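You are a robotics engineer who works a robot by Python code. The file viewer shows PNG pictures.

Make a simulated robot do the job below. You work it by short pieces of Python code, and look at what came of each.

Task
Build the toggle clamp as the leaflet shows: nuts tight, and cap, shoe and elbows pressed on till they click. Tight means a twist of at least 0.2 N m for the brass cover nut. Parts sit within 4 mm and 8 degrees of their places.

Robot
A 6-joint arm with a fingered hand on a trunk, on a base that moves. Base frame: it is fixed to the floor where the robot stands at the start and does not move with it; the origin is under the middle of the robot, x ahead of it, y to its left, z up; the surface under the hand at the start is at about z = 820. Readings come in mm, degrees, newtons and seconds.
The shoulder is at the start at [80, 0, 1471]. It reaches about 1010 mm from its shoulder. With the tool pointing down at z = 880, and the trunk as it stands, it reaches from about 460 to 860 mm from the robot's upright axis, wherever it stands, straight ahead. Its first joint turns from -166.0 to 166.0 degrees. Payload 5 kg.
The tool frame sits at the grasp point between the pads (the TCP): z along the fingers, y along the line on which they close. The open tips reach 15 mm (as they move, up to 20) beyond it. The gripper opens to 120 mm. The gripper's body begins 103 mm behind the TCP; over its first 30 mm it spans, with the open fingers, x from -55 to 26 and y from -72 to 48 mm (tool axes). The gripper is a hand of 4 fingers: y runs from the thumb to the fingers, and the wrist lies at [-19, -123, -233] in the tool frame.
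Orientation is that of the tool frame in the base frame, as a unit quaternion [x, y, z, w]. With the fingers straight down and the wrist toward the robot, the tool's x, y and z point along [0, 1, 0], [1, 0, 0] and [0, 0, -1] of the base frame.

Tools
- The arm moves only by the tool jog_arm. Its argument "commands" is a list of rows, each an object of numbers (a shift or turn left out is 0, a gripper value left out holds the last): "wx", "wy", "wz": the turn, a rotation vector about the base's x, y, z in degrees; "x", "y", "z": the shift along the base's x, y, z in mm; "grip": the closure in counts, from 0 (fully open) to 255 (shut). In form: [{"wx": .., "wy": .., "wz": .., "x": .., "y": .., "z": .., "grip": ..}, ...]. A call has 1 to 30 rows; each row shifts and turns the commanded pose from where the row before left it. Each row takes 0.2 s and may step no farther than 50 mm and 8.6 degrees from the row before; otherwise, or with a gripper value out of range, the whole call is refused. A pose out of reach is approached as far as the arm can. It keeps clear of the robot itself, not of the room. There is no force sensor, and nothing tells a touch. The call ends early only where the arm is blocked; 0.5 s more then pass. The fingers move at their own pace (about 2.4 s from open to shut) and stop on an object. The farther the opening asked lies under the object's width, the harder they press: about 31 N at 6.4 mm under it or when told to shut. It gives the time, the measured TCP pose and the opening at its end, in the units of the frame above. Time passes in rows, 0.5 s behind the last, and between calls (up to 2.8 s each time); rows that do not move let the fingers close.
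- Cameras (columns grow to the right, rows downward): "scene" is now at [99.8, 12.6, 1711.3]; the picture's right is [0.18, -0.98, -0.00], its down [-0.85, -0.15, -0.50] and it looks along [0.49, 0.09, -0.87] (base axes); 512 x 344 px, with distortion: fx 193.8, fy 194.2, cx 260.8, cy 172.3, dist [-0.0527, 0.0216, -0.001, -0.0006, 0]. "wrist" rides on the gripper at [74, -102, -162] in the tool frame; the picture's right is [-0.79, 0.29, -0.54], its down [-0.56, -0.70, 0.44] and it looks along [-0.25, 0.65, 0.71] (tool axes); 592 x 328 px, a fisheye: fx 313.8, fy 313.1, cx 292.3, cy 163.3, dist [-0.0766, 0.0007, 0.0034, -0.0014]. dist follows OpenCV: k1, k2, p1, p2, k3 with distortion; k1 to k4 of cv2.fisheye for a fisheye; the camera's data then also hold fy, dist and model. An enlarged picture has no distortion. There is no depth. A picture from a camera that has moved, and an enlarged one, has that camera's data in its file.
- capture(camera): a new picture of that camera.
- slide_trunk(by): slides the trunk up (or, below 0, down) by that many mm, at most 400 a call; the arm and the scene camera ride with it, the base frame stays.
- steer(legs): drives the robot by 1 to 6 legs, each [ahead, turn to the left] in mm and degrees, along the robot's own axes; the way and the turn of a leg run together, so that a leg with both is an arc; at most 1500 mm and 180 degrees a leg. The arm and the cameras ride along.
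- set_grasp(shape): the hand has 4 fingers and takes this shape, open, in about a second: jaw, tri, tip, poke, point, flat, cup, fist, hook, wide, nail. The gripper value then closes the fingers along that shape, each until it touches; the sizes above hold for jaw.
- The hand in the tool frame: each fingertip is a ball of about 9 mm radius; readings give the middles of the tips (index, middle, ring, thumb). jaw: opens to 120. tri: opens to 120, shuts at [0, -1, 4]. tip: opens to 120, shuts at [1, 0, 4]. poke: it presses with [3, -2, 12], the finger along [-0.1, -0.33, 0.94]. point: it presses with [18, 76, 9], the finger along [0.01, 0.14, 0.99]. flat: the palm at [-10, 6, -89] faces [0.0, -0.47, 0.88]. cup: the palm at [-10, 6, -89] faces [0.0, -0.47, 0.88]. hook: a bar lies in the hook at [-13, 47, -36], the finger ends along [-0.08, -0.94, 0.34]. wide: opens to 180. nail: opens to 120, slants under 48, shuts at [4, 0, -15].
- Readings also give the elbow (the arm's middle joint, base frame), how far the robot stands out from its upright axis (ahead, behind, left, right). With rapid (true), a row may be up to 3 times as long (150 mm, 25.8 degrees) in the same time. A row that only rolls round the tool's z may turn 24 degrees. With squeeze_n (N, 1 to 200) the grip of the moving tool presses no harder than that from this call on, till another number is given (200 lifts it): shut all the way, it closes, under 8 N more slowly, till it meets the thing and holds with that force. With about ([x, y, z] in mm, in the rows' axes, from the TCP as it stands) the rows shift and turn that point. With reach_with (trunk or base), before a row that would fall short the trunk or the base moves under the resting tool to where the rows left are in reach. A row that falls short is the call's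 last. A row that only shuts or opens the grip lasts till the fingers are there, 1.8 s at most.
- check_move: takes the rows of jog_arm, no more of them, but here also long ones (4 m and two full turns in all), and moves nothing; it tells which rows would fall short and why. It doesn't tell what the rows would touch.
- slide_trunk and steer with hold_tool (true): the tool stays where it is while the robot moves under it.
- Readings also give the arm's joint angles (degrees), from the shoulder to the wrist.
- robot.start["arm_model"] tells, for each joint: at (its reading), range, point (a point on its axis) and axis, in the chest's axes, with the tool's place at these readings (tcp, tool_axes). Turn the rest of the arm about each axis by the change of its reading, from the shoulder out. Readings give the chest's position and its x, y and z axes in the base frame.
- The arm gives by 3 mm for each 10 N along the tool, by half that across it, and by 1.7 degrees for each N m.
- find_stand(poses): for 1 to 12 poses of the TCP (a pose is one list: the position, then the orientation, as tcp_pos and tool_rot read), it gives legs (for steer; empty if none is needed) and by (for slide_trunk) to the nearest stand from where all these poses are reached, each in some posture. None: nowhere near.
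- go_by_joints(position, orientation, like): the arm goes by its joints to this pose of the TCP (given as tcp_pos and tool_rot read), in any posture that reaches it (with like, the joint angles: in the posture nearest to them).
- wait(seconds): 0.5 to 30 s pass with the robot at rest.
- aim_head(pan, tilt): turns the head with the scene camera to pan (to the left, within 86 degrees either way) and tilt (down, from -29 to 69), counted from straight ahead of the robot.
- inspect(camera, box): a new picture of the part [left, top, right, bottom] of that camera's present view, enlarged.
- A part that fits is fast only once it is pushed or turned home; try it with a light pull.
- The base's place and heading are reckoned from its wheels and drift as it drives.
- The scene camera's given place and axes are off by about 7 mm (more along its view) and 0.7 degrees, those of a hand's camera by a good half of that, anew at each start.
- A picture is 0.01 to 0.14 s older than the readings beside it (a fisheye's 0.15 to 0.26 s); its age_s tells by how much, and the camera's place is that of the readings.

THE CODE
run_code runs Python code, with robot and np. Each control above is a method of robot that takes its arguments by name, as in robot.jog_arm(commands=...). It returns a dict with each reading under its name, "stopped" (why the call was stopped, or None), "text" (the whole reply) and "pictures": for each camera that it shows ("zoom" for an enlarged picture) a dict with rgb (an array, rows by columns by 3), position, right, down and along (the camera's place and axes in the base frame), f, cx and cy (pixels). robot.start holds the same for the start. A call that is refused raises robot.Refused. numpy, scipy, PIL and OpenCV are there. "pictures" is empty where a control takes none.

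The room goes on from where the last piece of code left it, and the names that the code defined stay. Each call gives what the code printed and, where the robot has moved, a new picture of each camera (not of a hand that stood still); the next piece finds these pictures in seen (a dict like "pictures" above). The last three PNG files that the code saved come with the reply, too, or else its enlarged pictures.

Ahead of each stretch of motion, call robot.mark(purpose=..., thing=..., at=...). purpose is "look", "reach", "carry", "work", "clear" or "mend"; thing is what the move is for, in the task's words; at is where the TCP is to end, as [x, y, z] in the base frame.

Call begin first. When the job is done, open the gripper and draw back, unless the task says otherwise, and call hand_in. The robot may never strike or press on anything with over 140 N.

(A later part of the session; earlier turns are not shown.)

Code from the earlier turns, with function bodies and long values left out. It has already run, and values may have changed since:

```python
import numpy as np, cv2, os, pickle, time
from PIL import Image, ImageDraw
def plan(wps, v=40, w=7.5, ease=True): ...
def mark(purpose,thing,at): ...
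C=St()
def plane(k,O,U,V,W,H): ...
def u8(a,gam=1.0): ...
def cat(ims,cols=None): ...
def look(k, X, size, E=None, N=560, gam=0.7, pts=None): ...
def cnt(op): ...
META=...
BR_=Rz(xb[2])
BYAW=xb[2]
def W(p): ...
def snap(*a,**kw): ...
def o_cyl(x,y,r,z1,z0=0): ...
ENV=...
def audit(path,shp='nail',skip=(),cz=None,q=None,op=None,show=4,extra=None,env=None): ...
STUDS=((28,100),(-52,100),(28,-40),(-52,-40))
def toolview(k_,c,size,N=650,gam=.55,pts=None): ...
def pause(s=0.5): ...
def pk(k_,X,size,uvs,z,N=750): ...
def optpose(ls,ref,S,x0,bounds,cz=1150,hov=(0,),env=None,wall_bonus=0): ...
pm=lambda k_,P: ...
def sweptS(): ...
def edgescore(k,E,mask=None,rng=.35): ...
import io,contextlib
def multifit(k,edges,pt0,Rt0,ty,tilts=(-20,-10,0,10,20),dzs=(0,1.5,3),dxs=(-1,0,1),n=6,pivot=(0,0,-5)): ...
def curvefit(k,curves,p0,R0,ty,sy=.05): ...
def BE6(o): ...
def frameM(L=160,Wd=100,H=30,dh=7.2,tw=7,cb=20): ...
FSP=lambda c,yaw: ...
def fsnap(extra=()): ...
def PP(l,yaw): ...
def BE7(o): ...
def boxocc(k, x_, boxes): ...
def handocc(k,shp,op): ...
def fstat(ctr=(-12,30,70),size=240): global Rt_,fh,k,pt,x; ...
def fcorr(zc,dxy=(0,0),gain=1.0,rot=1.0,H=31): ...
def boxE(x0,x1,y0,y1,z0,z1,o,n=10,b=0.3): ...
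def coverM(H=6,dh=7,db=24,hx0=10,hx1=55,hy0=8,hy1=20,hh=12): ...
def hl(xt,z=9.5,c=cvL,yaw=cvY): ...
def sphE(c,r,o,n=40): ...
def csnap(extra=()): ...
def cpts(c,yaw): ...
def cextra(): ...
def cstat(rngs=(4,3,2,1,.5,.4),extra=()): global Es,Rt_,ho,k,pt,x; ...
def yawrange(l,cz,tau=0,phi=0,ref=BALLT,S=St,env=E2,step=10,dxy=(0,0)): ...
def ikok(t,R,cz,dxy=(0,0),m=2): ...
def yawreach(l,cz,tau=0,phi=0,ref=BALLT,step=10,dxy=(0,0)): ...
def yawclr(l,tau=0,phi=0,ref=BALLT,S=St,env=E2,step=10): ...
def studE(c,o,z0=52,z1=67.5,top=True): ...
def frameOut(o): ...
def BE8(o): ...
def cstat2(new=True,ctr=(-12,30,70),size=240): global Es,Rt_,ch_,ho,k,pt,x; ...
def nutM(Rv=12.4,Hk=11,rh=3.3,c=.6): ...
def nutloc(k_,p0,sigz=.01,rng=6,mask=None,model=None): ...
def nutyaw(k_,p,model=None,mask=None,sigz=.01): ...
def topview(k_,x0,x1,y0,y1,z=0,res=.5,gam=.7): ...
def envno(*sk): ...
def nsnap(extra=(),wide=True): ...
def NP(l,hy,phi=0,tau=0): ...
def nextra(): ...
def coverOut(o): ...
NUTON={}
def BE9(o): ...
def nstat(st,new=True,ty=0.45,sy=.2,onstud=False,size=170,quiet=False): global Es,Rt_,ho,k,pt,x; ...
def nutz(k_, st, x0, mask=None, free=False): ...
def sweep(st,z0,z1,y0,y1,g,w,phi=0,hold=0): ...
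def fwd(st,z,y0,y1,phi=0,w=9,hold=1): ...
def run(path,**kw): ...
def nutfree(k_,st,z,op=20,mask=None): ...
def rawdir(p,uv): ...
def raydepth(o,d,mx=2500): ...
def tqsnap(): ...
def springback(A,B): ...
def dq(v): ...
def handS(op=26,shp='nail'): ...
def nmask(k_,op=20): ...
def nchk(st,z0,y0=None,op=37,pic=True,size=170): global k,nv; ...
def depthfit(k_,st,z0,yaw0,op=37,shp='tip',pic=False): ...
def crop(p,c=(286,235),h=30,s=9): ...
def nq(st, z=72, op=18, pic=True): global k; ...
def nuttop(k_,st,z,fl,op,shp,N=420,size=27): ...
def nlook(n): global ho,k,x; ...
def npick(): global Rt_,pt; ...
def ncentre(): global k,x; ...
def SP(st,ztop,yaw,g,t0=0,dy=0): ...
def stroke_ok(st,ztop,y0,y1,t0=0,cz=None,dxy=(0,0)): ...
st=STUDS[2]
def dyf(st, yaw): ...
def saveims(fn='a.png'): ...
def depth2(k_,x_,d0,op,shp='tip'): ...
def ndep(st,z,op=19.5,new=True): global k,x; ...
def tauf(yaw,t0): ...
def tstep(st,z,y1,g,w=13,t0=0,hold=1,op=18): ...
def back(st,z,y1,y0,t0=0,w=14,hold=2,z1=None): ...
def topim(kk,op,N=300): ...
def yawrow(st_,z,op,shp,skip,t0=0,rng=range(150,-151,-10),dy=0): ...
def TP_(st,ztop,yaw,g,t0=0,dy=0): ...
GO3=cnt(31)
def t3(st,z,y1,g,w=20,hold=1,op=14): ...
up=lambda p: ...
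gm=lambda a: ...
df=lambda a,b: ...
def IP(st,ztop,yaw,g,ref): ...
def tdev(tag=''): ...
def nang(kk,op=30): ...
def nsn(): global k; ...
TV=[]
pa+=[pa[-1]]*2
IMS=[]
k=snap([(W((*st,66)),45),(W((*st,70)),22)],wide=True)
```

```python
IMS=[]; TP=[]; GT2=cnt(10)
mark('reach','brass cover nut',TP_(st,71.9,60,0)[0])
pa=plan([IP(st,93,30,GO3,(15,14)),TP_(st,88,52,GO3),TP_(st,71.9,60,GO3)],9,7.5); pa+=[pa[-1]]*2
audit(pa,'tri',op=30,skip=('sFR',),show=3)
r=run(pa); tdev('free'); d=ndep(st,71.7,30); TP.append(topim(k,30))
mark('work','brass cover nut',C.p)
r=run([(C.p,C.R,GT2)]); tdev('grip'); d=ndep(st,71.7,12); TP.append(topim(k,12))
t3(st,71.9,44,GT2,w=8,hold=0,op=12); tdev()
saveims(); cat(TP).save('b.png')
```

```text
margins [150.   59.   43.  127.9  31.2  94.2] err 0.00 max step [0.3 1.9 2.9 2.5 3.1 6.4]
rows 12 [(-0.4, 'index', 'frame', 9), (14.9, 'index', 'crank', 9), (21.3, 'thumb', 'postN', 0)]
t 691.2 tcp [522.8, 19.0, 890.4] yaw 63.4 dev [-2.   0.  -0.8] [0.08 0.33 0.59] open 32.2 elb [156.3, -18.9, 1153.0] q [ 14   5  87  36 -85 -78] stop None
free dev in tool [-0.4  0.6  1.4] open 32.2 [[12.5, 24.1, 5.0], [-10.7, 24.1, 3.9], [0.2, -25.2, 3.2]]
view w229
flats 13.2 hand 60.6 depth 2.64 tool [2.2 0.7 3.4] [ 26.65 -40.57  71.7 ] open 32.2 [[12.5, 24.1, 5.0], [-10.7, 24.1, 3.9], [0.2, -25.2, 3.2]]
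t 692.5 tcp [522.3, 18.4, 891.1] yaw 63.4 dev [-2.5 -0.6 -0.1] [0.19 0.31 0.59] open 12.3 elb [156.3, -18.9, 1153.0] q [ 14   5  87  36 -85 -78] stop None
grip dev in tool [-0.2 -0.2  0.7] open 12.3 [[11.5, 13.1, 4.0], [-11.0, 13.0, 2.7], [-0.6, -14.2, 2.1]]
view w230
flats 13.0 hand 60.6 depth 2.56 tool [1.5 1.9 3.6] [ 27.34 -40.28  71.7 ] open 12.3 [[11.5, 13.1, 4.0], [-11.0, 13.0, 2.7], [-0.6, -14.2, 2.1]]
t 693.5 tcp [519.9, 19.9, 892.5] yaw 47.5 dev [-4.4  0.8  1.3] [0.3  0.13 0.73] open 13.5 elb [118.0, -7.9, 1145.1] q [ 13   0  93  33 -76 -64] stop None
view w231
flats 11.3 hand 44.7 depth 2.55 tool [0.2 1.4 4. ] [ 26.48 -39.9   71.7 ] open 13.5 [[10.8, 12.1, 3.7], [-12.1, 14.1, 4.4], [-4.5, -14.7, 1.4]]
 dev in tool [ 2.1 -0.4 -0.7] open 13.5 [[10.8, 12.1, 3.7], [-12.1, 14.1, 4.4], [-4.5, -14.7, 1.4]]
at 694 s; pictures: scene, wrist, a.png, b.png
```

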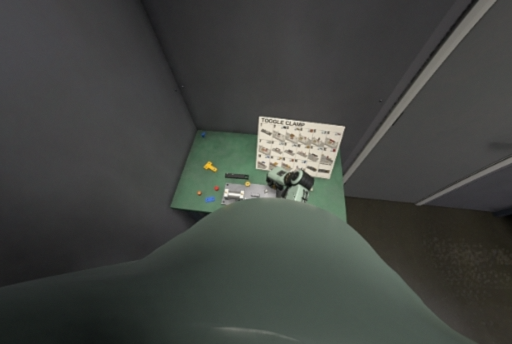

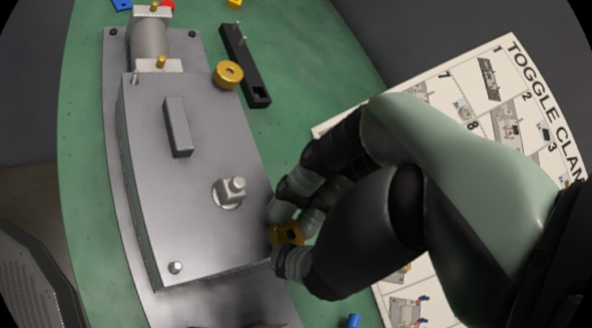

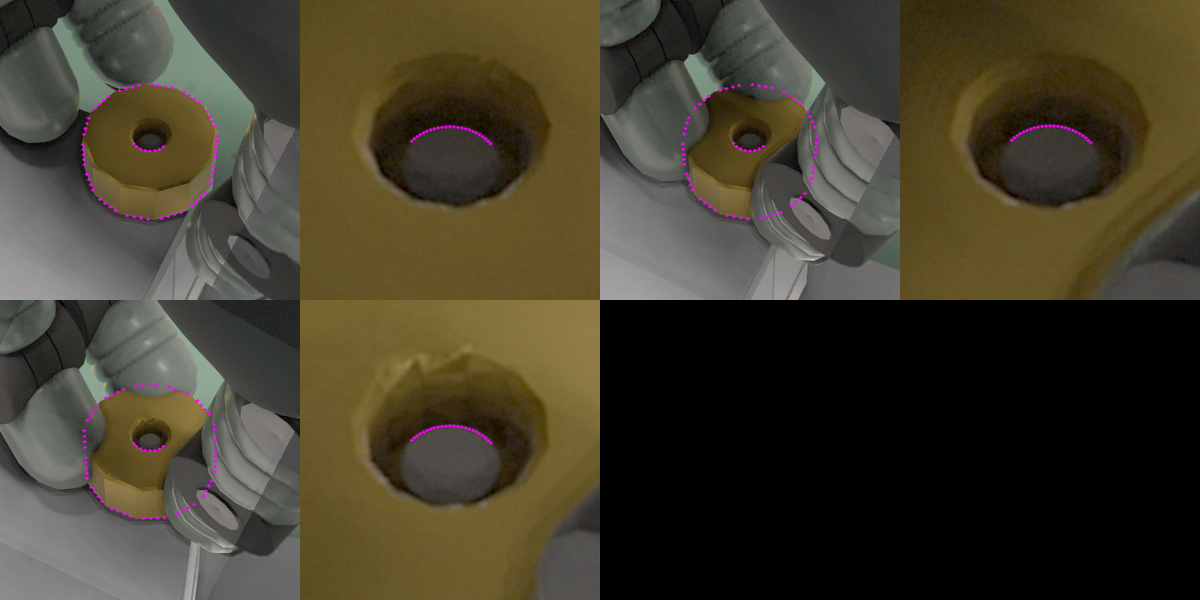

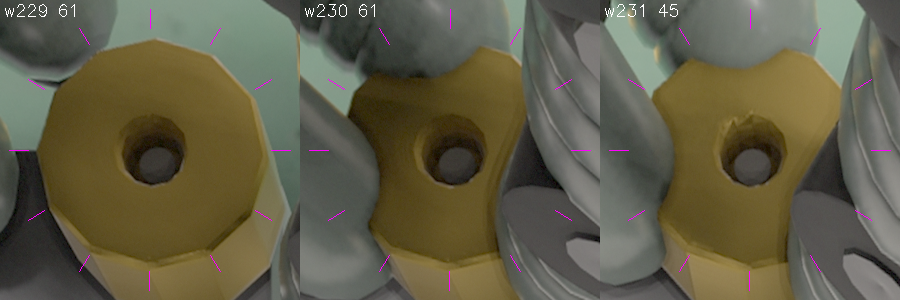

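```python
IMS=[]; TP=[]
t3(st,71.9,28,GT2,w=8,hold=0,op=12); tdev()
t3(st,71.9,12,GT2,w=8,hold=0,op=12); tdev()
saveims(); cat(TP).save('b.png')
```

```text
t 694.4 tcp [519.6, 20.2, 892.6] yaw 31.8 dev [-4.2  0.9  1.4] [0.47 0.13 1.03] open 12.5 elb [90.6, -0.7, 1142.6] q [ 10  -4  97  26 -67 -47] stop None
view w232
flats 27.9 hand 29.1 depth 2.49 tool [0.3 1.6 4.3] [ 26.95 -39.74  71.7 ] open 12.5 [[11.3, 11.7, 4.4], [-13.0, 14.7, 4.3], [-2.5, -14.6, 2.5]]
 dev in tool [ 1.9 -0.7 -0.8] open 12.5 [[11.3, 11.7, 4.4], [-13.0, 14.7, 4.3], [-2.5, -14.6, 2.5]]
t 695.3 tcp [522.1, 18.3, 892.2] yaw 15.7 dev [-1.4 -1.3  1. ] [ 0.2  -0.3   0.87] open 12.5 elb [68.6, -1.3, 1139.9] q [  6  -7 101  15 -59 -25] stop None
view w233
flats 15.3 hand 12.9 depth 2.34 tool [0.1 1.7 4.2] [ 29.35 -42.22  71.7 ] open 12.5 [[11.7, 13.0, 5.1], [-12.0, 12.5, 2.2], [-1.3, -16.1, 1.7]]
 dev in tool [-1.3  0.9 -0.4] open 12.5 [[11.7, 13.0, 5.1], [-12.0, 12.5, 2.2], [-1.3, -16.1, 1.7]]
at 695 s; pictures: scene, wrist, a.png, b.png
```

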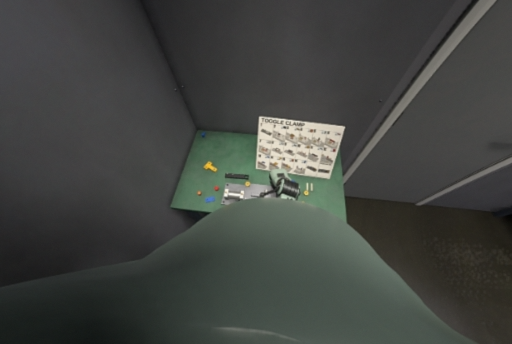

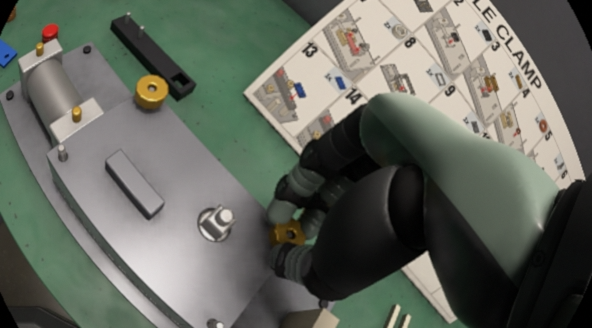

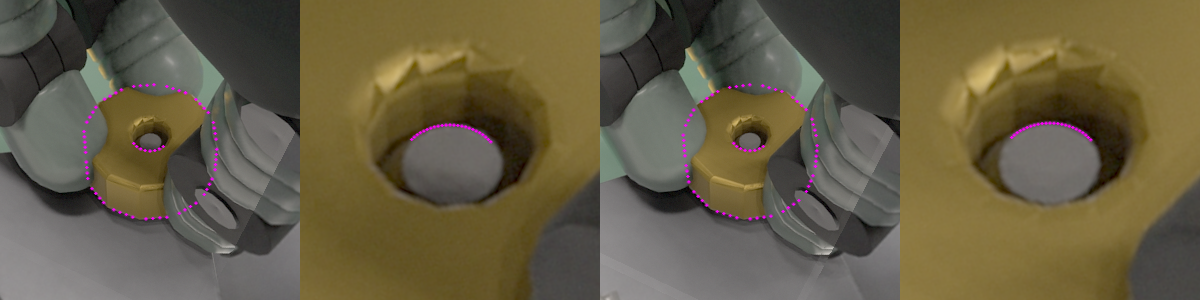

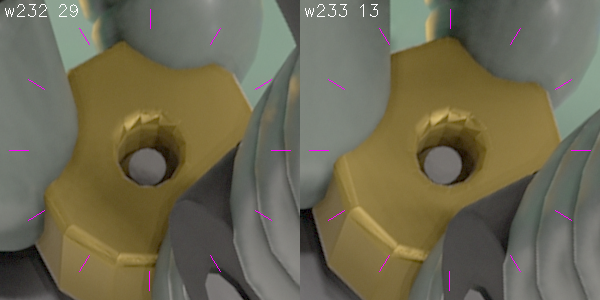

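```python
IMS=[]; TP=[]
for y in (-4,-20,-36):
    t3(st,71.9,y,GT2,w=8,hold=0,op=12); tdev()
saveims(); cat(TP).save('b.png')
```

```text
t 696.2 tcp [520.4, 19.0, 893.3] yaw -0.5 dev [-2.9 -1.1  2.1] [ 0.4  -0.25  0.7 ] open 12.9 elb [56.4, -0.8, 1140.3] q [  0  -9 102   0 -56   0] stop None
view w234
flats 16.4 hand -3.3 depth 2.49 tool [2.2 1.  4.4] [ 27.4 -39.7  71.7] open 12.9 [[11.3, 14.2, 5.1], [-12.6, 13.0, 3.1], [4.7, -17.1, 3.4]]
 dev in tool [-0.8 -0.3 -1.5] open 12.9 [[11.3, 14.2, 5.1], [-12.6, 13.0, 3.1], [4.7, -17.1, 3.4]]
t 697.0 tcp [521.3, 22.3, 893.1] yaw -16.3 dev [-1.8  1.8  1.9] [ 0.3  -0.21  0.93] open 13.9 elb [56.6, -2.0, 1144.6] q [ -6  -9 102 -15 -59  27] stop None
view w235
flats 13.9 hand -19.1 depth 2.54 tool [0.2 1.5 4.6] [ 28.36 -39.49  71.7 ] open 13.9 [[11.7, 12.1, 3.8], [-11.9, 16.3, 4.3], [0.7, -16.6, 3.0]]
 dev in tool [ 2.3  0.2 -1.3] open 13.9 [[11.7, 12.1, 3.8], [-11.9, 16.3, 4.3], [0.7, -16.6, 3.0]]
t 697.9 tcp [522.7, 24.7, 892.9] yaw -32.4 dev [-0.4  3.7  1.7] [ 0.54 -0.75  0.83] open 13.4 elb [73.0, 1.4, 1143.9] q [-12  -7 100 -27 -67  50] stop None
view w236
flats 20.8 hand -35.1 depth 2.71 tool [-3.4  1.6  4.6] [ 28.7 -40.6  71.7] open 13.4 [[10.9, 9.8, 3.4], [-12.4, 17.4, 5.7], [3.9, -14.8, 3.6]]
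 dev in tool [ 4.6 -0.3 -1.1] open 13.4 [[10.9, 9.8, 3.4], [-12.4, 17.4, 5.7], [3.9, -14.8, 3.6]]
at 698 s; pictures: scene, wrist, a.png, b.png
```

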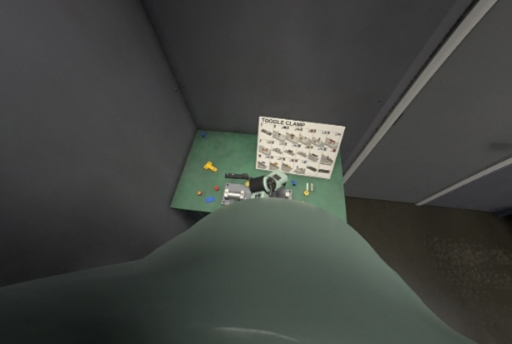

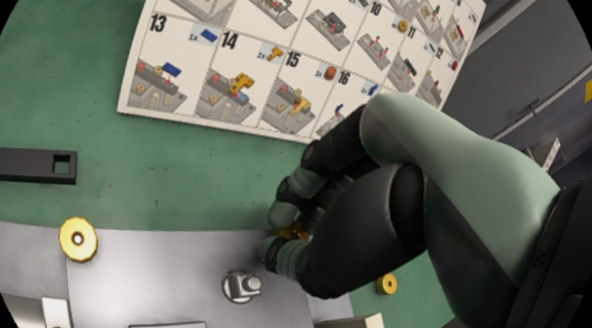

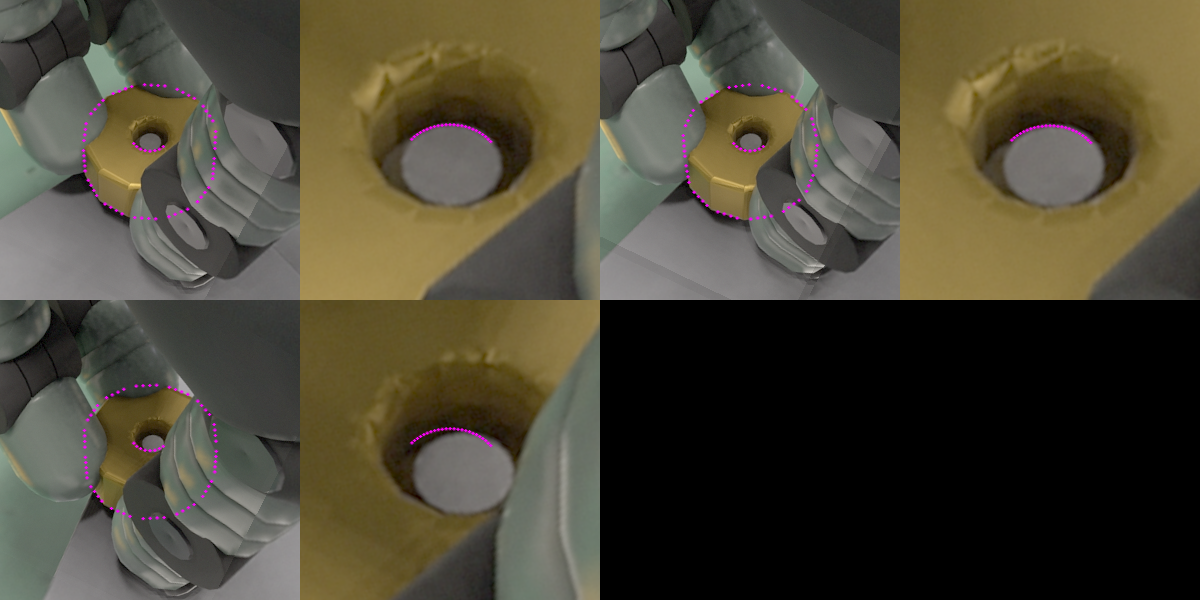

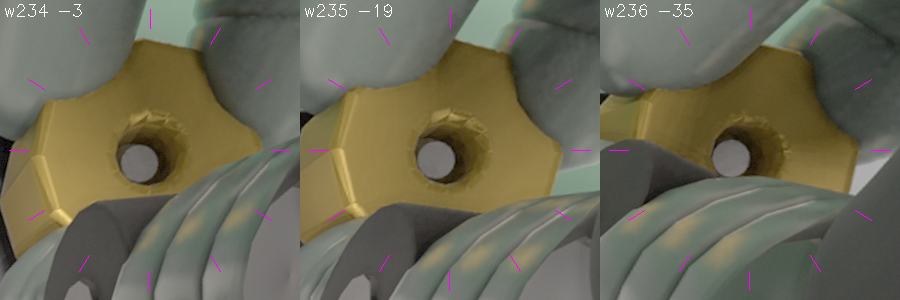

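```python
IMS=[]; TP=[]
A=tqsnap()
r=run([(C.p,C.R,GO3)]*3); tdev('free')
B=tqsnap(); springback(A,B)
d=ndep(st,71.7,30); TP.append(topim(k,30))
cat([IMS[-1],TP[-1]]).save('b.png')
```

```text
t 699.4 tcp [521.4, 21.4, 892.7] yaw -33.0 dev [-1.7  0.4  1.5] [ 0.42 -0.29  0.16] open 30.1 elb [68.1, 0.5, 1142.0] q [-12  -7 100 -27 -68  50] stop None
free dev in tool [ 1.1  0.4 -0.9] open 30.1 [[10.9, 23.9, 4.0], [-12.1, 25.3, 3.9], [-0.2, -25.0, 4.1]]
106 pts; shift [-2.79 -3.76  0.19] turn [ 0.11 -0.05 -1.8 ] sd [0.   0.01 0.  ] res 0.005 => twist about 1.06 N m
view w237
flats 18.3 hand -35.7 depth 2.54 tool [1.4 1.7 4.5] [ 28.05 -40.29  71.7 ] open 30.1 [[10.9, 23.9, 4.0], [-12.1, 25.3, 3.9], [-0.2, -25.0, 4.1]]
at 699 s; pictures: scene, wrist, b.png
```

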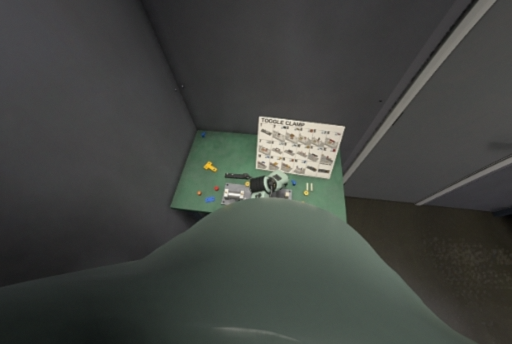

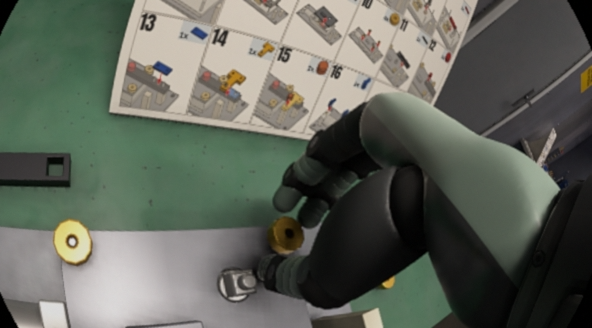

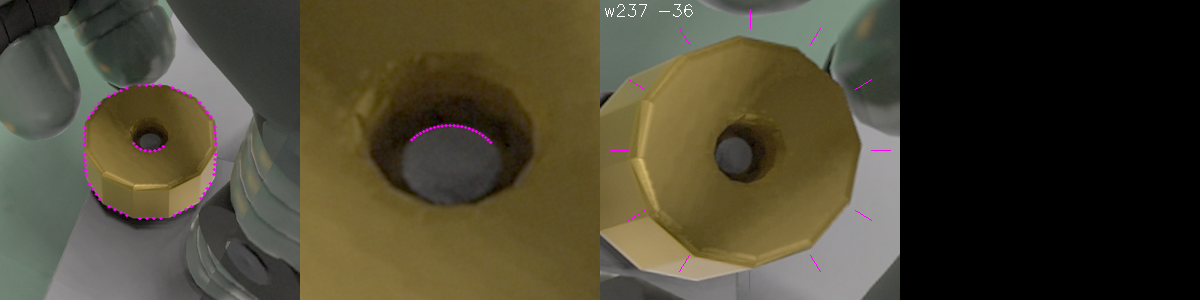

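```python
NUTON[STUDS[2]]=71.7; ENV['nutFR']=o_cyl(28,-40,12.5,71.8)
st0=st; st=STUDS[0]; IMS=[]; TP=[]
wps=[TP_(st0,90,-32,GO3),TP_((30,-15),101,-8,GO3),TP_((29,60),101,48,GO3),TP_(st,92,72,GO3),TP_(st,71.9,76,GO3)]
mark('reach','brass cover nut',wps[-1][0])
pa=plan(wps[:4],16,7.5)[:-1]+[TP_(st,z_,y_,GO3) for z_,y_ in ((92,72),(85,75),(78,76),(73.5,76),(71.9,76))]; pa+=[pa[-1]]*2
audit(pa,'tri',op=30,skip=('sFR','sFL'),show=5)
print(stroke_ok(st,72,76,-60,0))
```

```text
margins [152.4  57.8  40.6 128.2  31.8  95.5] err 0.01 max step [1.5 2.1 3.  5.7 3.  9.7]
rows 23 [(-1.1, 'thumb', 'frame', 20), (2.6, 'index', 'nutFL', 18), (3.1, 'thumb', 'nutFR', 0), (5.5, 'thumb', 'crank', 6), (22.1, 'index', 'cyl', 20)]
q2min -6 q3 83..99 q5min -93.0 q6 -76..91 err 0.0
at 699 s; pictures: none, as the robot has not moved
```

```python
DLT=np.array([-0.3,1.0,0.6])
pa=plan(wps[:4],16,7.5)[:-1]+[TP_(st,z_,y_,GO3) for z_,y_ in ((92,72),(85,75),(78,76),(73.5,76),(71.9,76))]; pa+=[pa[-1]]*2
r=run(pa); tdev('free'); d=ndep(st,71.7,30); TP.append(topim(k,30))
cat([IMS[-1],TP[-1]]).save('b.png')
```

```text
t 704.1 tcp [515.1, 159.3, 892.7] yaw 79.1 dev [-3.3  0.8  1.3] [-0.19  0.36  0.28] open 30.1 elb [174.8, 7.8, 1154.1] q [ -5   8  84  36 -83 -76] stop None
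free dev in tool [ 0.9  1.  -0.7] open 30.1 [[10.9, 23.9, 4.0], [-12.1, 25.3, 3.9], [-0.2, -25.0, 4.1]]
view w238
flats 21.3 hand 76.4 depth 2.63 tool [1.9 1.2 4.7] [ 26.41 100.23  71.7 ] open 30.1 [[10.9, 23.9, 4.0], [-12.1, 25.3, 3.9], [-0.2, -25.0, 4.1]]
at 704 s; pictures: scene, wrist, b.png
```

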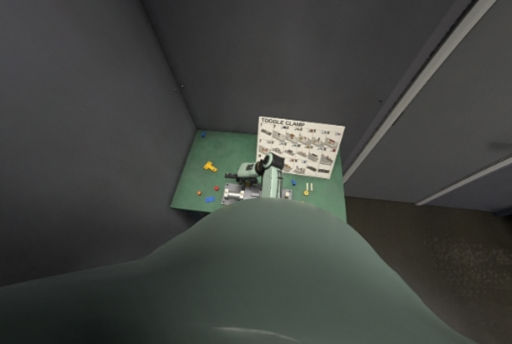

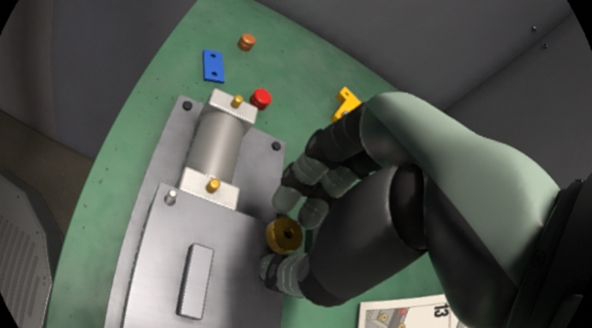

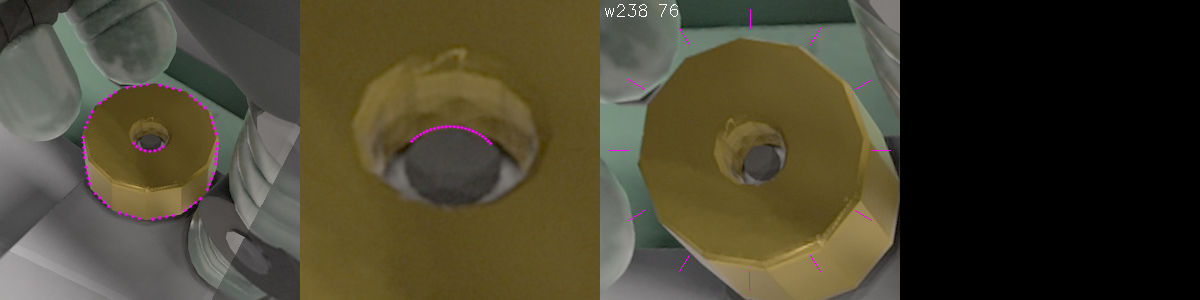

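```python
ims=[]
for kk in ('w160','w161','w162','w163','w164','w165','w166','w182','w198','w228','w237','w238'):
    try:
        ft=META[kk]['r']['fingertips'] if 'r' in META[kk] else None
        with contextlib.redirect_stdout(io.StringIO()):
            x_,xt,E=nutloc(kk,W((*st,71.7)),rng=5); x_,xt,E=nutyaw(kk,x_[:3])
        N=300; res=32/N; ex=BR_@np.array([0,-1,0.]); ey=BR_@np.array([-1,0,0.])
        im,_=plane(kk,x_[:3]-(ex+ey)*res*(N-1)/2,ex*res,ey*res,N,N); im=u8(im,.5).copy()
        tt=META[kk].get('r',META[kk])['t']
        cv2.putText(im,'%s t%.0f f%.1f'%(kk,tt,(x_[3]-BYAW-15)%30),(3,16),0,.55,(255,255,255),1)
        for a in range(0,360,30):
            u=np.array([-np.sin(np.radians(a)),-np.cos(np.radians(a))]); cv2.line(im,tuple((N/2+u*13/res).astype(int)),tuple((N/2+u*15/res).astype(int)),(255,0,255),1)
        ims.append(im)
    except Exception as e: print(kk,repr(e)); ims.append(np.zeros((300,300,3),np.uint8))
Image.fromarray(np.vstack([np.hstack(ims[:6]),np.hstack(ims[6:])])).save('a.png')
```

```text
at 704 s; pictures: a.png
```

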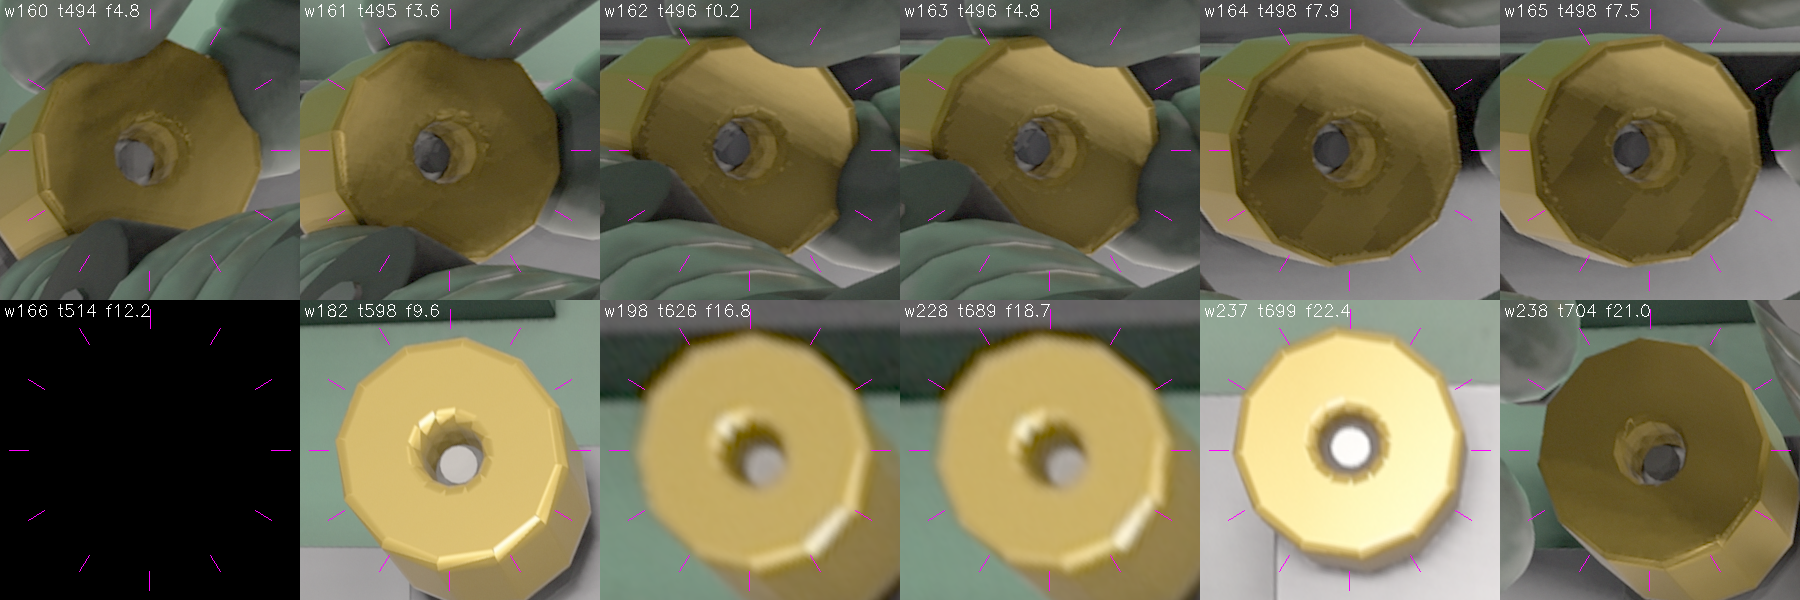

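```python
IMS=[]; TP=[]
mark('work','brass cover nut',C.p)
r=run([(C.p,C.R,GT2)]+[TP_(st,71.9,y,GT2) for y in (68,60,52)]); tdev(); d=ndep(st,71.7,12); TP.append(topim(k,12))
for y in (28,4):
    t3(st,71.9,y,GT2,w=8,hold=0,op=12); tdev()
saveims(); cat(TP).save('b.png')
```

```text
t 705.9 tcp [516.3, 156.3, 892.5] yaw 55.3 dev [-1.3 -2.2  1.1] [-0.07  0.14  0.49] open 8.6 elb [125.0, 5.8, 1145.1] q [ -7   1  92  29 -70 -53] stop None
 dev in tool [-2.2 -0.8 -0.5] open 8.6 [[10.8, 13.9, 5.6], [-12.1, 7.1, 2.2], [-5.3, -11.4, 2.0]]
view w239
flats 17.6 hand 52.5 depth 2.65 tool [3.7 2.5 3.8] [27.23 99.75 71.7 ] open 8.6 [[10.8, 13.9, 5.6], [-12.1, 7.1, 2.2], [-5.3, -11.4, 2.0]]
t 707.6 tcp [513.5, 159.0, 892.8] yaw 31.3 dev [-3.5  0.3  1.4] [ 0.46 -0.13  0.47] open 8.3 elb [83.6, -0.5, 1144.6] q [-13  -5  98  13 -58 -22] stop None
view w240
flats 13.7 hand 28.5 depth 2.67 tool [1.8 0.5 4.2] [25.78 99.91 71.7 ] open 8.3 [[11.8, 12.8, 5.0], [-11.4, 13.5, 5.2], [-1.5, -15.2, 3.7]]
 dev in tool [ 1.  -0.4 -0.8] open 8.3 [[11.8, 12.8, 5.0], [-11.4, 13.5, 5.2], [-1.5, -15.2, 3.7]]
t 708.7 tcp [512.3, 158.2, 891.8] yaw 7.0 dev [-4.2 -1.1  0.4] [0.3  0.34 0.16] open 7.2 elb [75.5, 0.9, 1139.5] q [-21  -6 100 -10 -58  17] stop None
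view w241
flats 11.8 hand 4.2 depth 2.67 tool [3.7 1.1 4.6] [ 26.01 101.33  71.7 ] open 7.2 [[11.7, 14.4, 6.0], [-11.8, 10.9, 4.8], [-1.5, -15.2, 3.7]]
 dev in tool [-0.6 -1.7  0.2] open 7.2 [[11.7, 14.4, 6.0], [-11.8, 10.9, 4.8], [-1.5, -15.2, 3.7]]
at 709 s; pictures: scene, wrist, a.png, b.png
```

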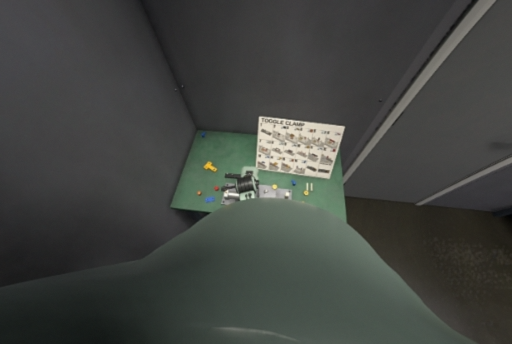

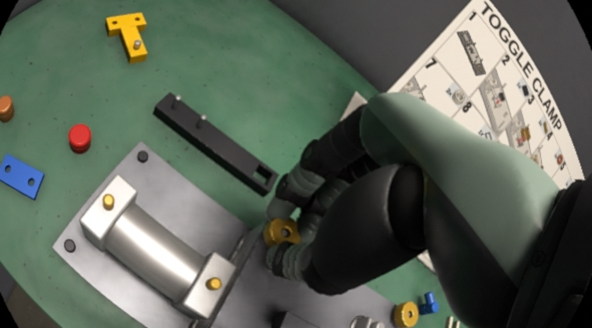

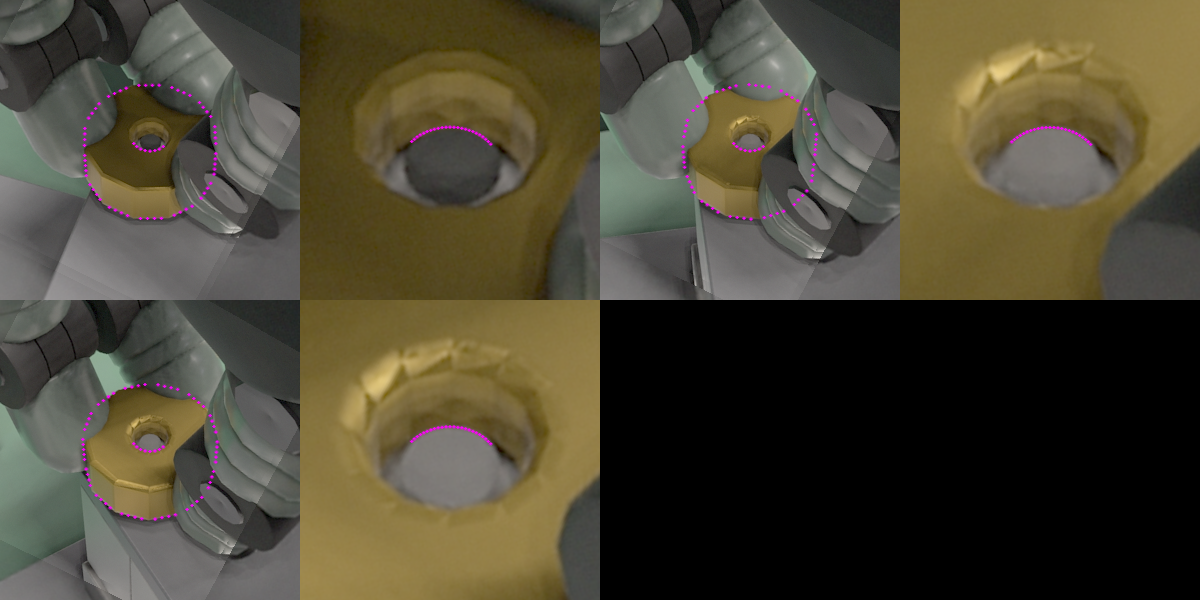

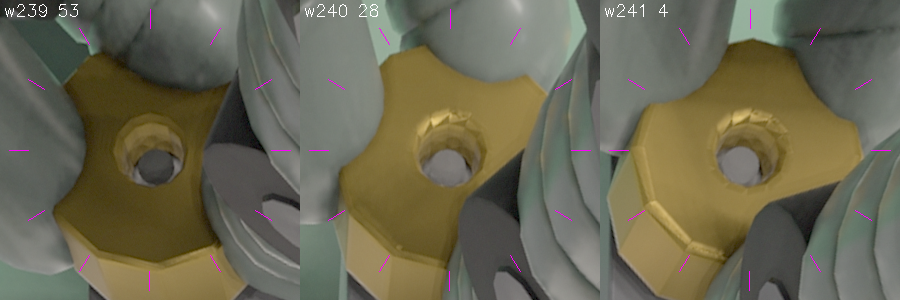

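```python
IMS=[]; TP=[]
pa=[(C.p,C.R,GO3)]+[TP_(st,72.4,y,GO3) for y in (12,26,40,52)]+[TP_(st,71.9,60,GO3)]*3
r=run(pa); tdev('free'); d=ndep(st,71.7,30); TP.append(topim(k,30))
r=run([(C.p,C.R,GT2)]); tdev('grip'); d=ndep(st,71.7,12); TP.append(topim(k,12))
r=pause(0.5); tdev('later')
t3(st,71.9,44,GT2,w=8,hold=0,op=12); tdev()
saveims(); cat(TP).save('b.png')
```

```text
t 711.5 tcp [514.8, 158.6, 892.3] yaw 63.4 dev [-3.1  0.2  0.9] [0.05 0.22 0.59] open 29.2 elb [137.9, 6.4, 1144.9] q [ -6   3  90  32 -74 -62] stop None
free dev in tool [ 0.7  0.2 -0.3] open 29.2 [[11.3, 24.4, 4.8], [-11.7, 24.6, 4.5], [0.1, -25.1, 3.9]]
view w242
flats 21.6 hand 60.6 depth 2.65 tool [1.4 1.8 4.7] [26.08 99.78 71.7 ] open 29.2 [[11.3, 24.4, 4.8], [-11.7, 24.6, 4.5], [0.1, -25.1, 3.9]]
t 712.6 tcp [514.0, 157.2, 890.5] yaw 63.2 dev [-3.9 -1.2 -0.9] [0.05 0.22 0.36] open 11.9 elb [135.5, 6.7, 1146.0] q [ -6   3  90  32 -74 -62] stop None
grip dev in tool [ 0.7 -1.4  1.5] open 11.9 [[11.9, 12.4, 4.0], [-12.4, 10.8, 2.8], [1.0, -13.1, 1.6]]
view w243
flats 23.4 hand 60.4 depth 2.87 tool [2.9 0.6 3.2] [24.32 99.01 71.7 ] open 11.9 [[11.9, 12.4, 4.0], [-12.4, 10.8, 2.8], [1.0, -13.1, 1.6]]
t 713.1 tcp [514.9, 157.7, 890.9] yaw 63.3 dev [-3.  -0.7 -0.5] [0.17 0.2  0.48] open 10.5 elb [135.2, 6.0, 1146.4] q [ -6   3  90  32 -74 -62] stop None
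later dev in tool [ 0.2 -0.5  1.1] open 10.5 [[11.3, 13.0, 3.2], [-12.8, 11.5, 4.1], [1.1, -14.6, 2.7]]
t 714.2 tcp [514.7, 157.8, 891.4] yaw 47.4 dev [-2.7 -0.7 -0. ] [0.34 0.24 0.63] open 9.8 elb [108.8, 4.0, 1141.5] q [ -8  -1  95  25 -66 -44] stop None
view w244
flats 26.4 hand 44.6 depth 2.78 tool [2.  1.2 3.8] [26.1 99.4 71.7] open 9.8 [[12.3, 13.2, 4.7], [-12.1, 11.8, 4.4], [0.0, -14.8, 2.3]]
 dev in tool [-0.2 -0.3  0.6] open 9.8 [[12.3, 13.2, 4.7], [-12.1, 11.8, 4.4], [0.0, -14.8, 2.3]]
at 714 s; pictures: scene, wrist, a.png, b.png
```

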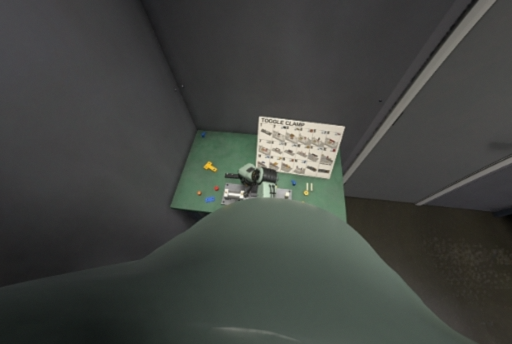

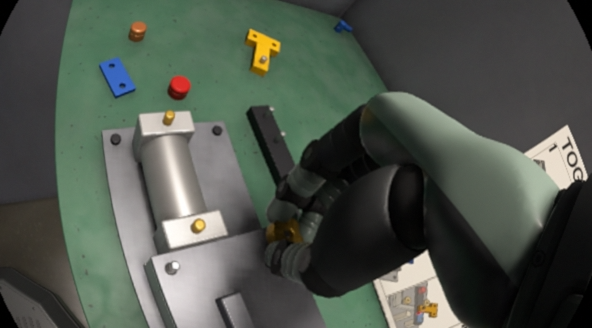

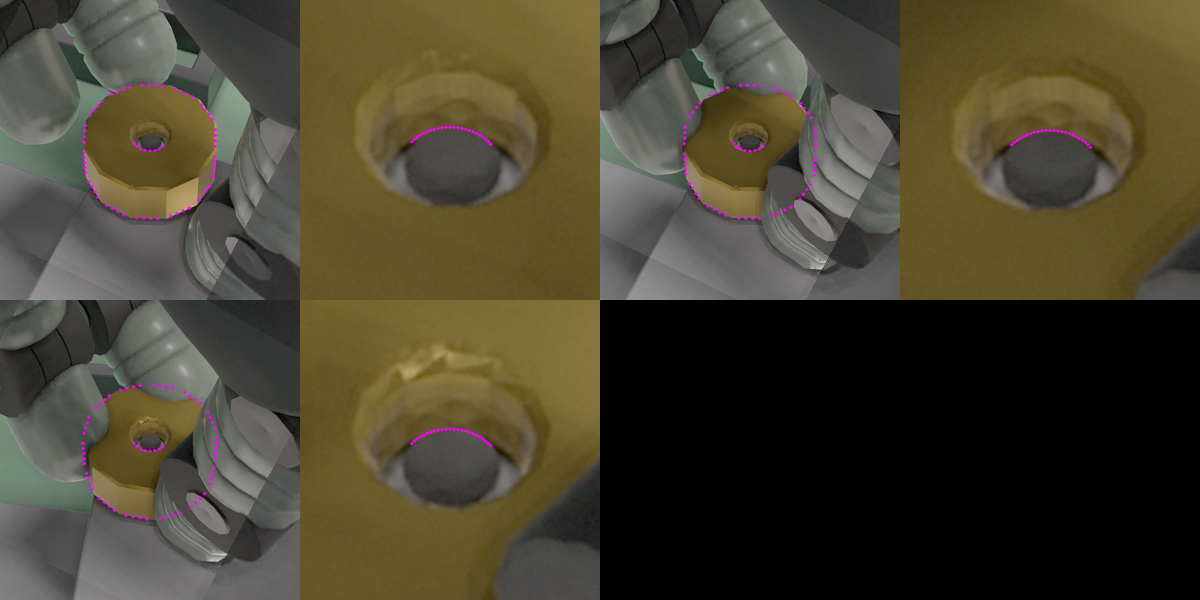

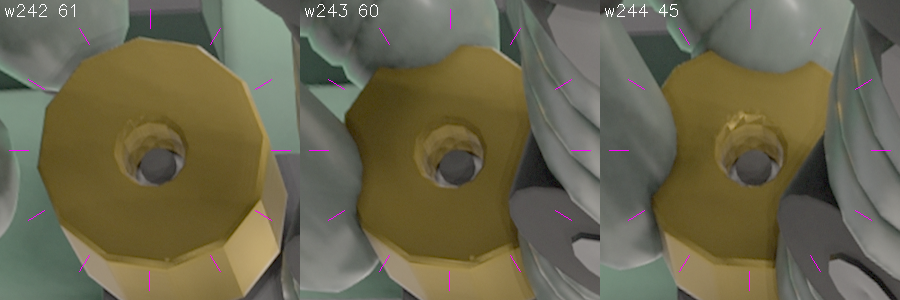

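```python
Z=[]
for i in range(4):
    r=pause(0.5); tdev()
    for j in range(2):
        Z.append(robot.inspect(camera='wrist',box=[229.,169.,339.,279.])['pictures']['zoom']['rgb'])
G=[cv2.cvtColor(z,cv2.COLOR_RGB2GRAY).astype(np.float32) for z in Z]; G=[cv2.GaussianBlur(g/g.mean(),(0,0),1.2) for g in G]
gm=lambda a: cv2.resize((255*(a/255.)**.55).astype(np.uint8),(450,450))
df=lambda a,b: cv2.cvtColor(cv2.resize(np.clip(128+(a-b)*200,0,255).astype(np.uint8),(450,450)),cv2.COLOR_GRAY2RGB)
Image.fromarray(np.vstack([np.hstack([gm(Z[i]) for i in (0,2,4,6)]),np.hstack([df(G[i+1],G[i]) for i in (0,1,3,5)])])).save('c.png')
```

```text
t 714.8 tcp [514.4, 157.7, 891.0] yaw 47.4 dev [-3.  -0.8 -0.4] [0.34 0.24 0.63] open 9.7 elb [108.8, 4.0, 1141.5] q [ -8  -1  95  25 -66 -44] stop None
 dev in tool [-0.  -0.6  1. ] open 9.7 [[12.3, 13.2, 4.7], [-11.6, 10.8, 4.4], [0.6, -14.0, 2.8]]
t 715.4 tcp [514.5, 157.8, 891.4] yaw 47.4 dev [-2.9 -0.7 -0. ] [0.23 0.28 0.63] open 10.5 elb [108.8, 4.0, 1141.5] q [ -8  -1  95  25 -66 -44] stop None
 dev in tool [-0.1 -0.5  0.6] open 10.5 [[10.7, 12.7, 4.8], [-11.6, 10.8, 4.4], [0.1, -14.8, 2.9]]
t 715.9 tcp [514.4, 157.8, 891.4] yaw 47.4 dev [-3.  -0.7 -0. ] [0.38 0.34 0.63] open 8.4 elb [108.8, 4.0, 1141.5] q [ -8  -1  95  25 -66 -44] stop None
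 dev in tool [ 0.  -0.5  0.6] open 8.4 [[10.7, 12.7, 4.8], [-11.8, 10.8, 4.8], [0.1, -14.8, 2.9]]
t 716.4 tcp [513.8, 158.2, 893.2] yaw 47.4 dev [-3.6 -0.3  1.8] [0.38 0.34 0.63] open 10.5 elb [108.8, 4.0, 1141.5] q [ -8  -1  95  25 -66 -44] stop None
 dev in tool [ 0.7 -0.7 -1.2] open 10.5 [[11.7, 13.2, 5.3], [-10.4, 11.2, 5.4], [0.1, -14.8, 2.9]]
at 716 s; pictures: scene, wrist, c.png
```

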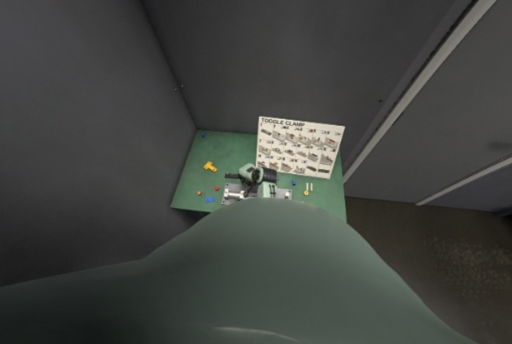

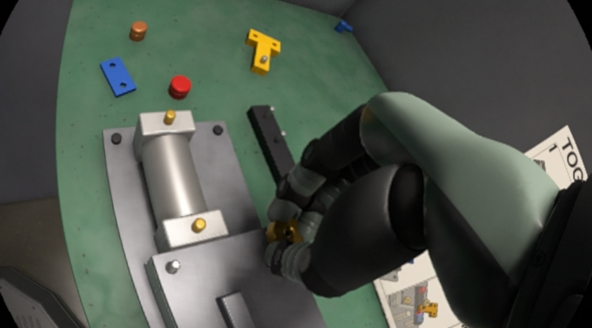

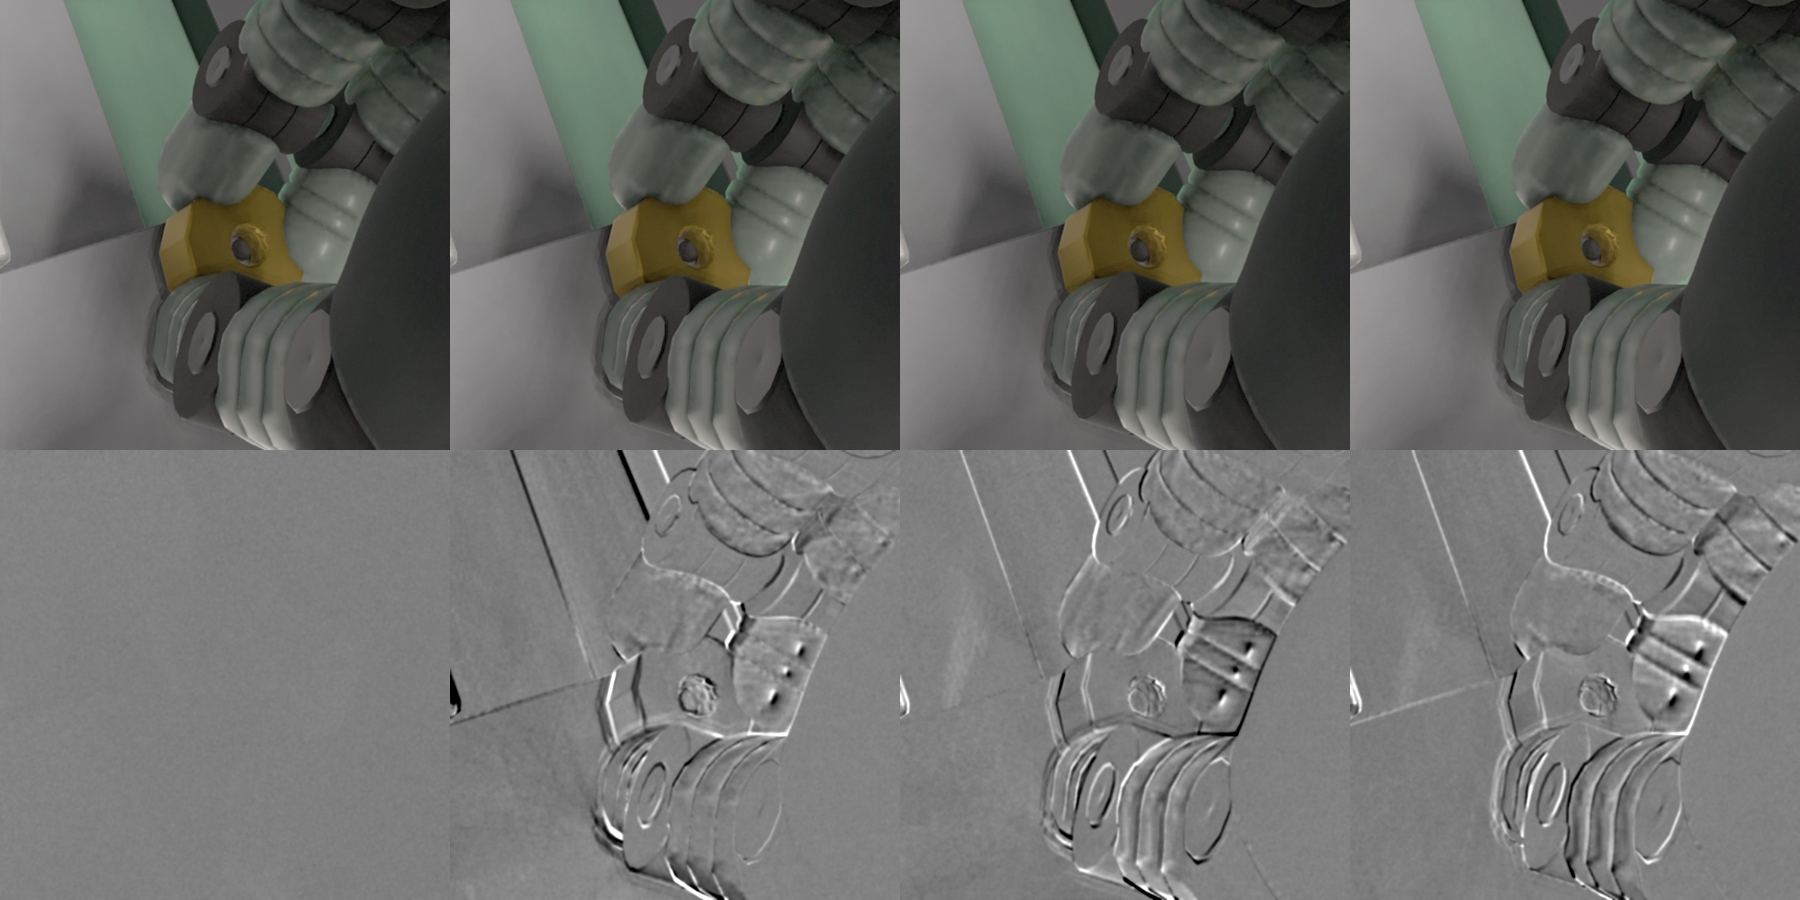

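```python
IMS=[]; TP=[]
r=run([(C.p,C.R,GO3),TP_(st,75.2,52,GO3),TP_(st,74.4,60,GO3),TP_(st,74.4,60,GO3)]); tdev('free'); d=ndep(st,71.7,30); TP.append(topim(k,30))
r=run([(C.p,C.R,GT2)]); tdev('grip')
for i in range(3):
    r=pause(0.5); tdev()
d=ndep(st,71.7,12); TP.append(topim(k,12))
cat([toolview(k,[2,0,0],80,N=600)]+IMS[-1:]+TP).save('b.png')
```

```text
t 718.6 tcp [513.5, 157.4, 893.9] yaw 63.2 dev [-4.4 -1.  -0. ] [0.   0.   0.36] open 29.9 elb [137.3, 6.3, 1144.2] q [ -6   3  91  32 -74 -61] stop None
free dev in tool [ 1.3 -1.4  0.6] open 29.9 [[10.7, 23.7, 5.5], [-10.6, 23.9, 5.7], [0.2, -24.7, 3.2]]
view w245
flats 20.9 hand 60.3 depth 2.80 tool [1.3 1.9 5.7] [25.44 99.1  71.7 ] open 29.9 [[10.7, 23.7, 5.5], [-10.6, 23.9, 5.7], [0.2, -24.7, 3.2]]
t 720.0 tcp [514.5, 159.1, 893.4] yaw 63.0 dev [-3.4  0.7 -0.5] [0.28 0.17 0.23] open 13.9 elb [134.3, 5.2, 1146.6] q [ -6   2  91  32 -74 -61] stop None
grip dev in tool [1.2 0.5 1.1] open 13.9 [[12.0, 14.4, 5.2], [-11.9, 13.6, 4.4], [-0.1, -16.1, 3.3]]
t 720.5 tcp [514.7, 159.1, 893.5] yaw 63.0 dev [-3.2  0.7 -0.4] [0.25 0.06 0.23] open 14.2 elb [135.6, 5.1, 1145.5] q [ -6   3  91  32 -74 -61] stop None
 dev in tool [1.  0.6 1. ] open 14.2 [[11.8, 16.0, 4.8], [-11.6, 14.1, 4.0], [0.1, -17.9, 3.1]]
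t 721.1 tcp [514.7, 159.1, 893.5] yaw 63.0 dev [-3.2  0.7 -0.4] [0.28 0.17 0.23] open 14.2 elb [135.6, 5.1, 1145.5] q [ -6   3  91  32 -74 -61] stop None
 dev in tool [1.  0.6 1. ] open 14.2 [[12.4, 15.3, 5.4], [-11.6, 14.1, 4.0], [0.1, -17.9, 3.1]]
t 721.6 tcp [514.8, 159.1, 893.6] yaw 63.0 dev [-3.1  0.7 -0.3] [0.25 0.06 0.23] open 13.8 elb [135.6, 5.1, 1145.5] q [ -6   2  91  32 -74 -61] stop None
 dev in tool [0.9 0.7 0.9] open 13.8 [[12.4, 15.3, 5.4], [-11.6, 14.1, 4.0], [0.1, -17.9, 3.1]]
view w246
flats 0.3 hand 60.2 depth 2.69 tool [1.9 1.8 5.3] [25.83 99.99 71.7 ] open 13.8 [[12.4, 15.3, 5.4], [-11.6, 14.1, 4.0], [0.1, -17.9, 3.1]]
at 722 s; pictures: scene, wrist
```

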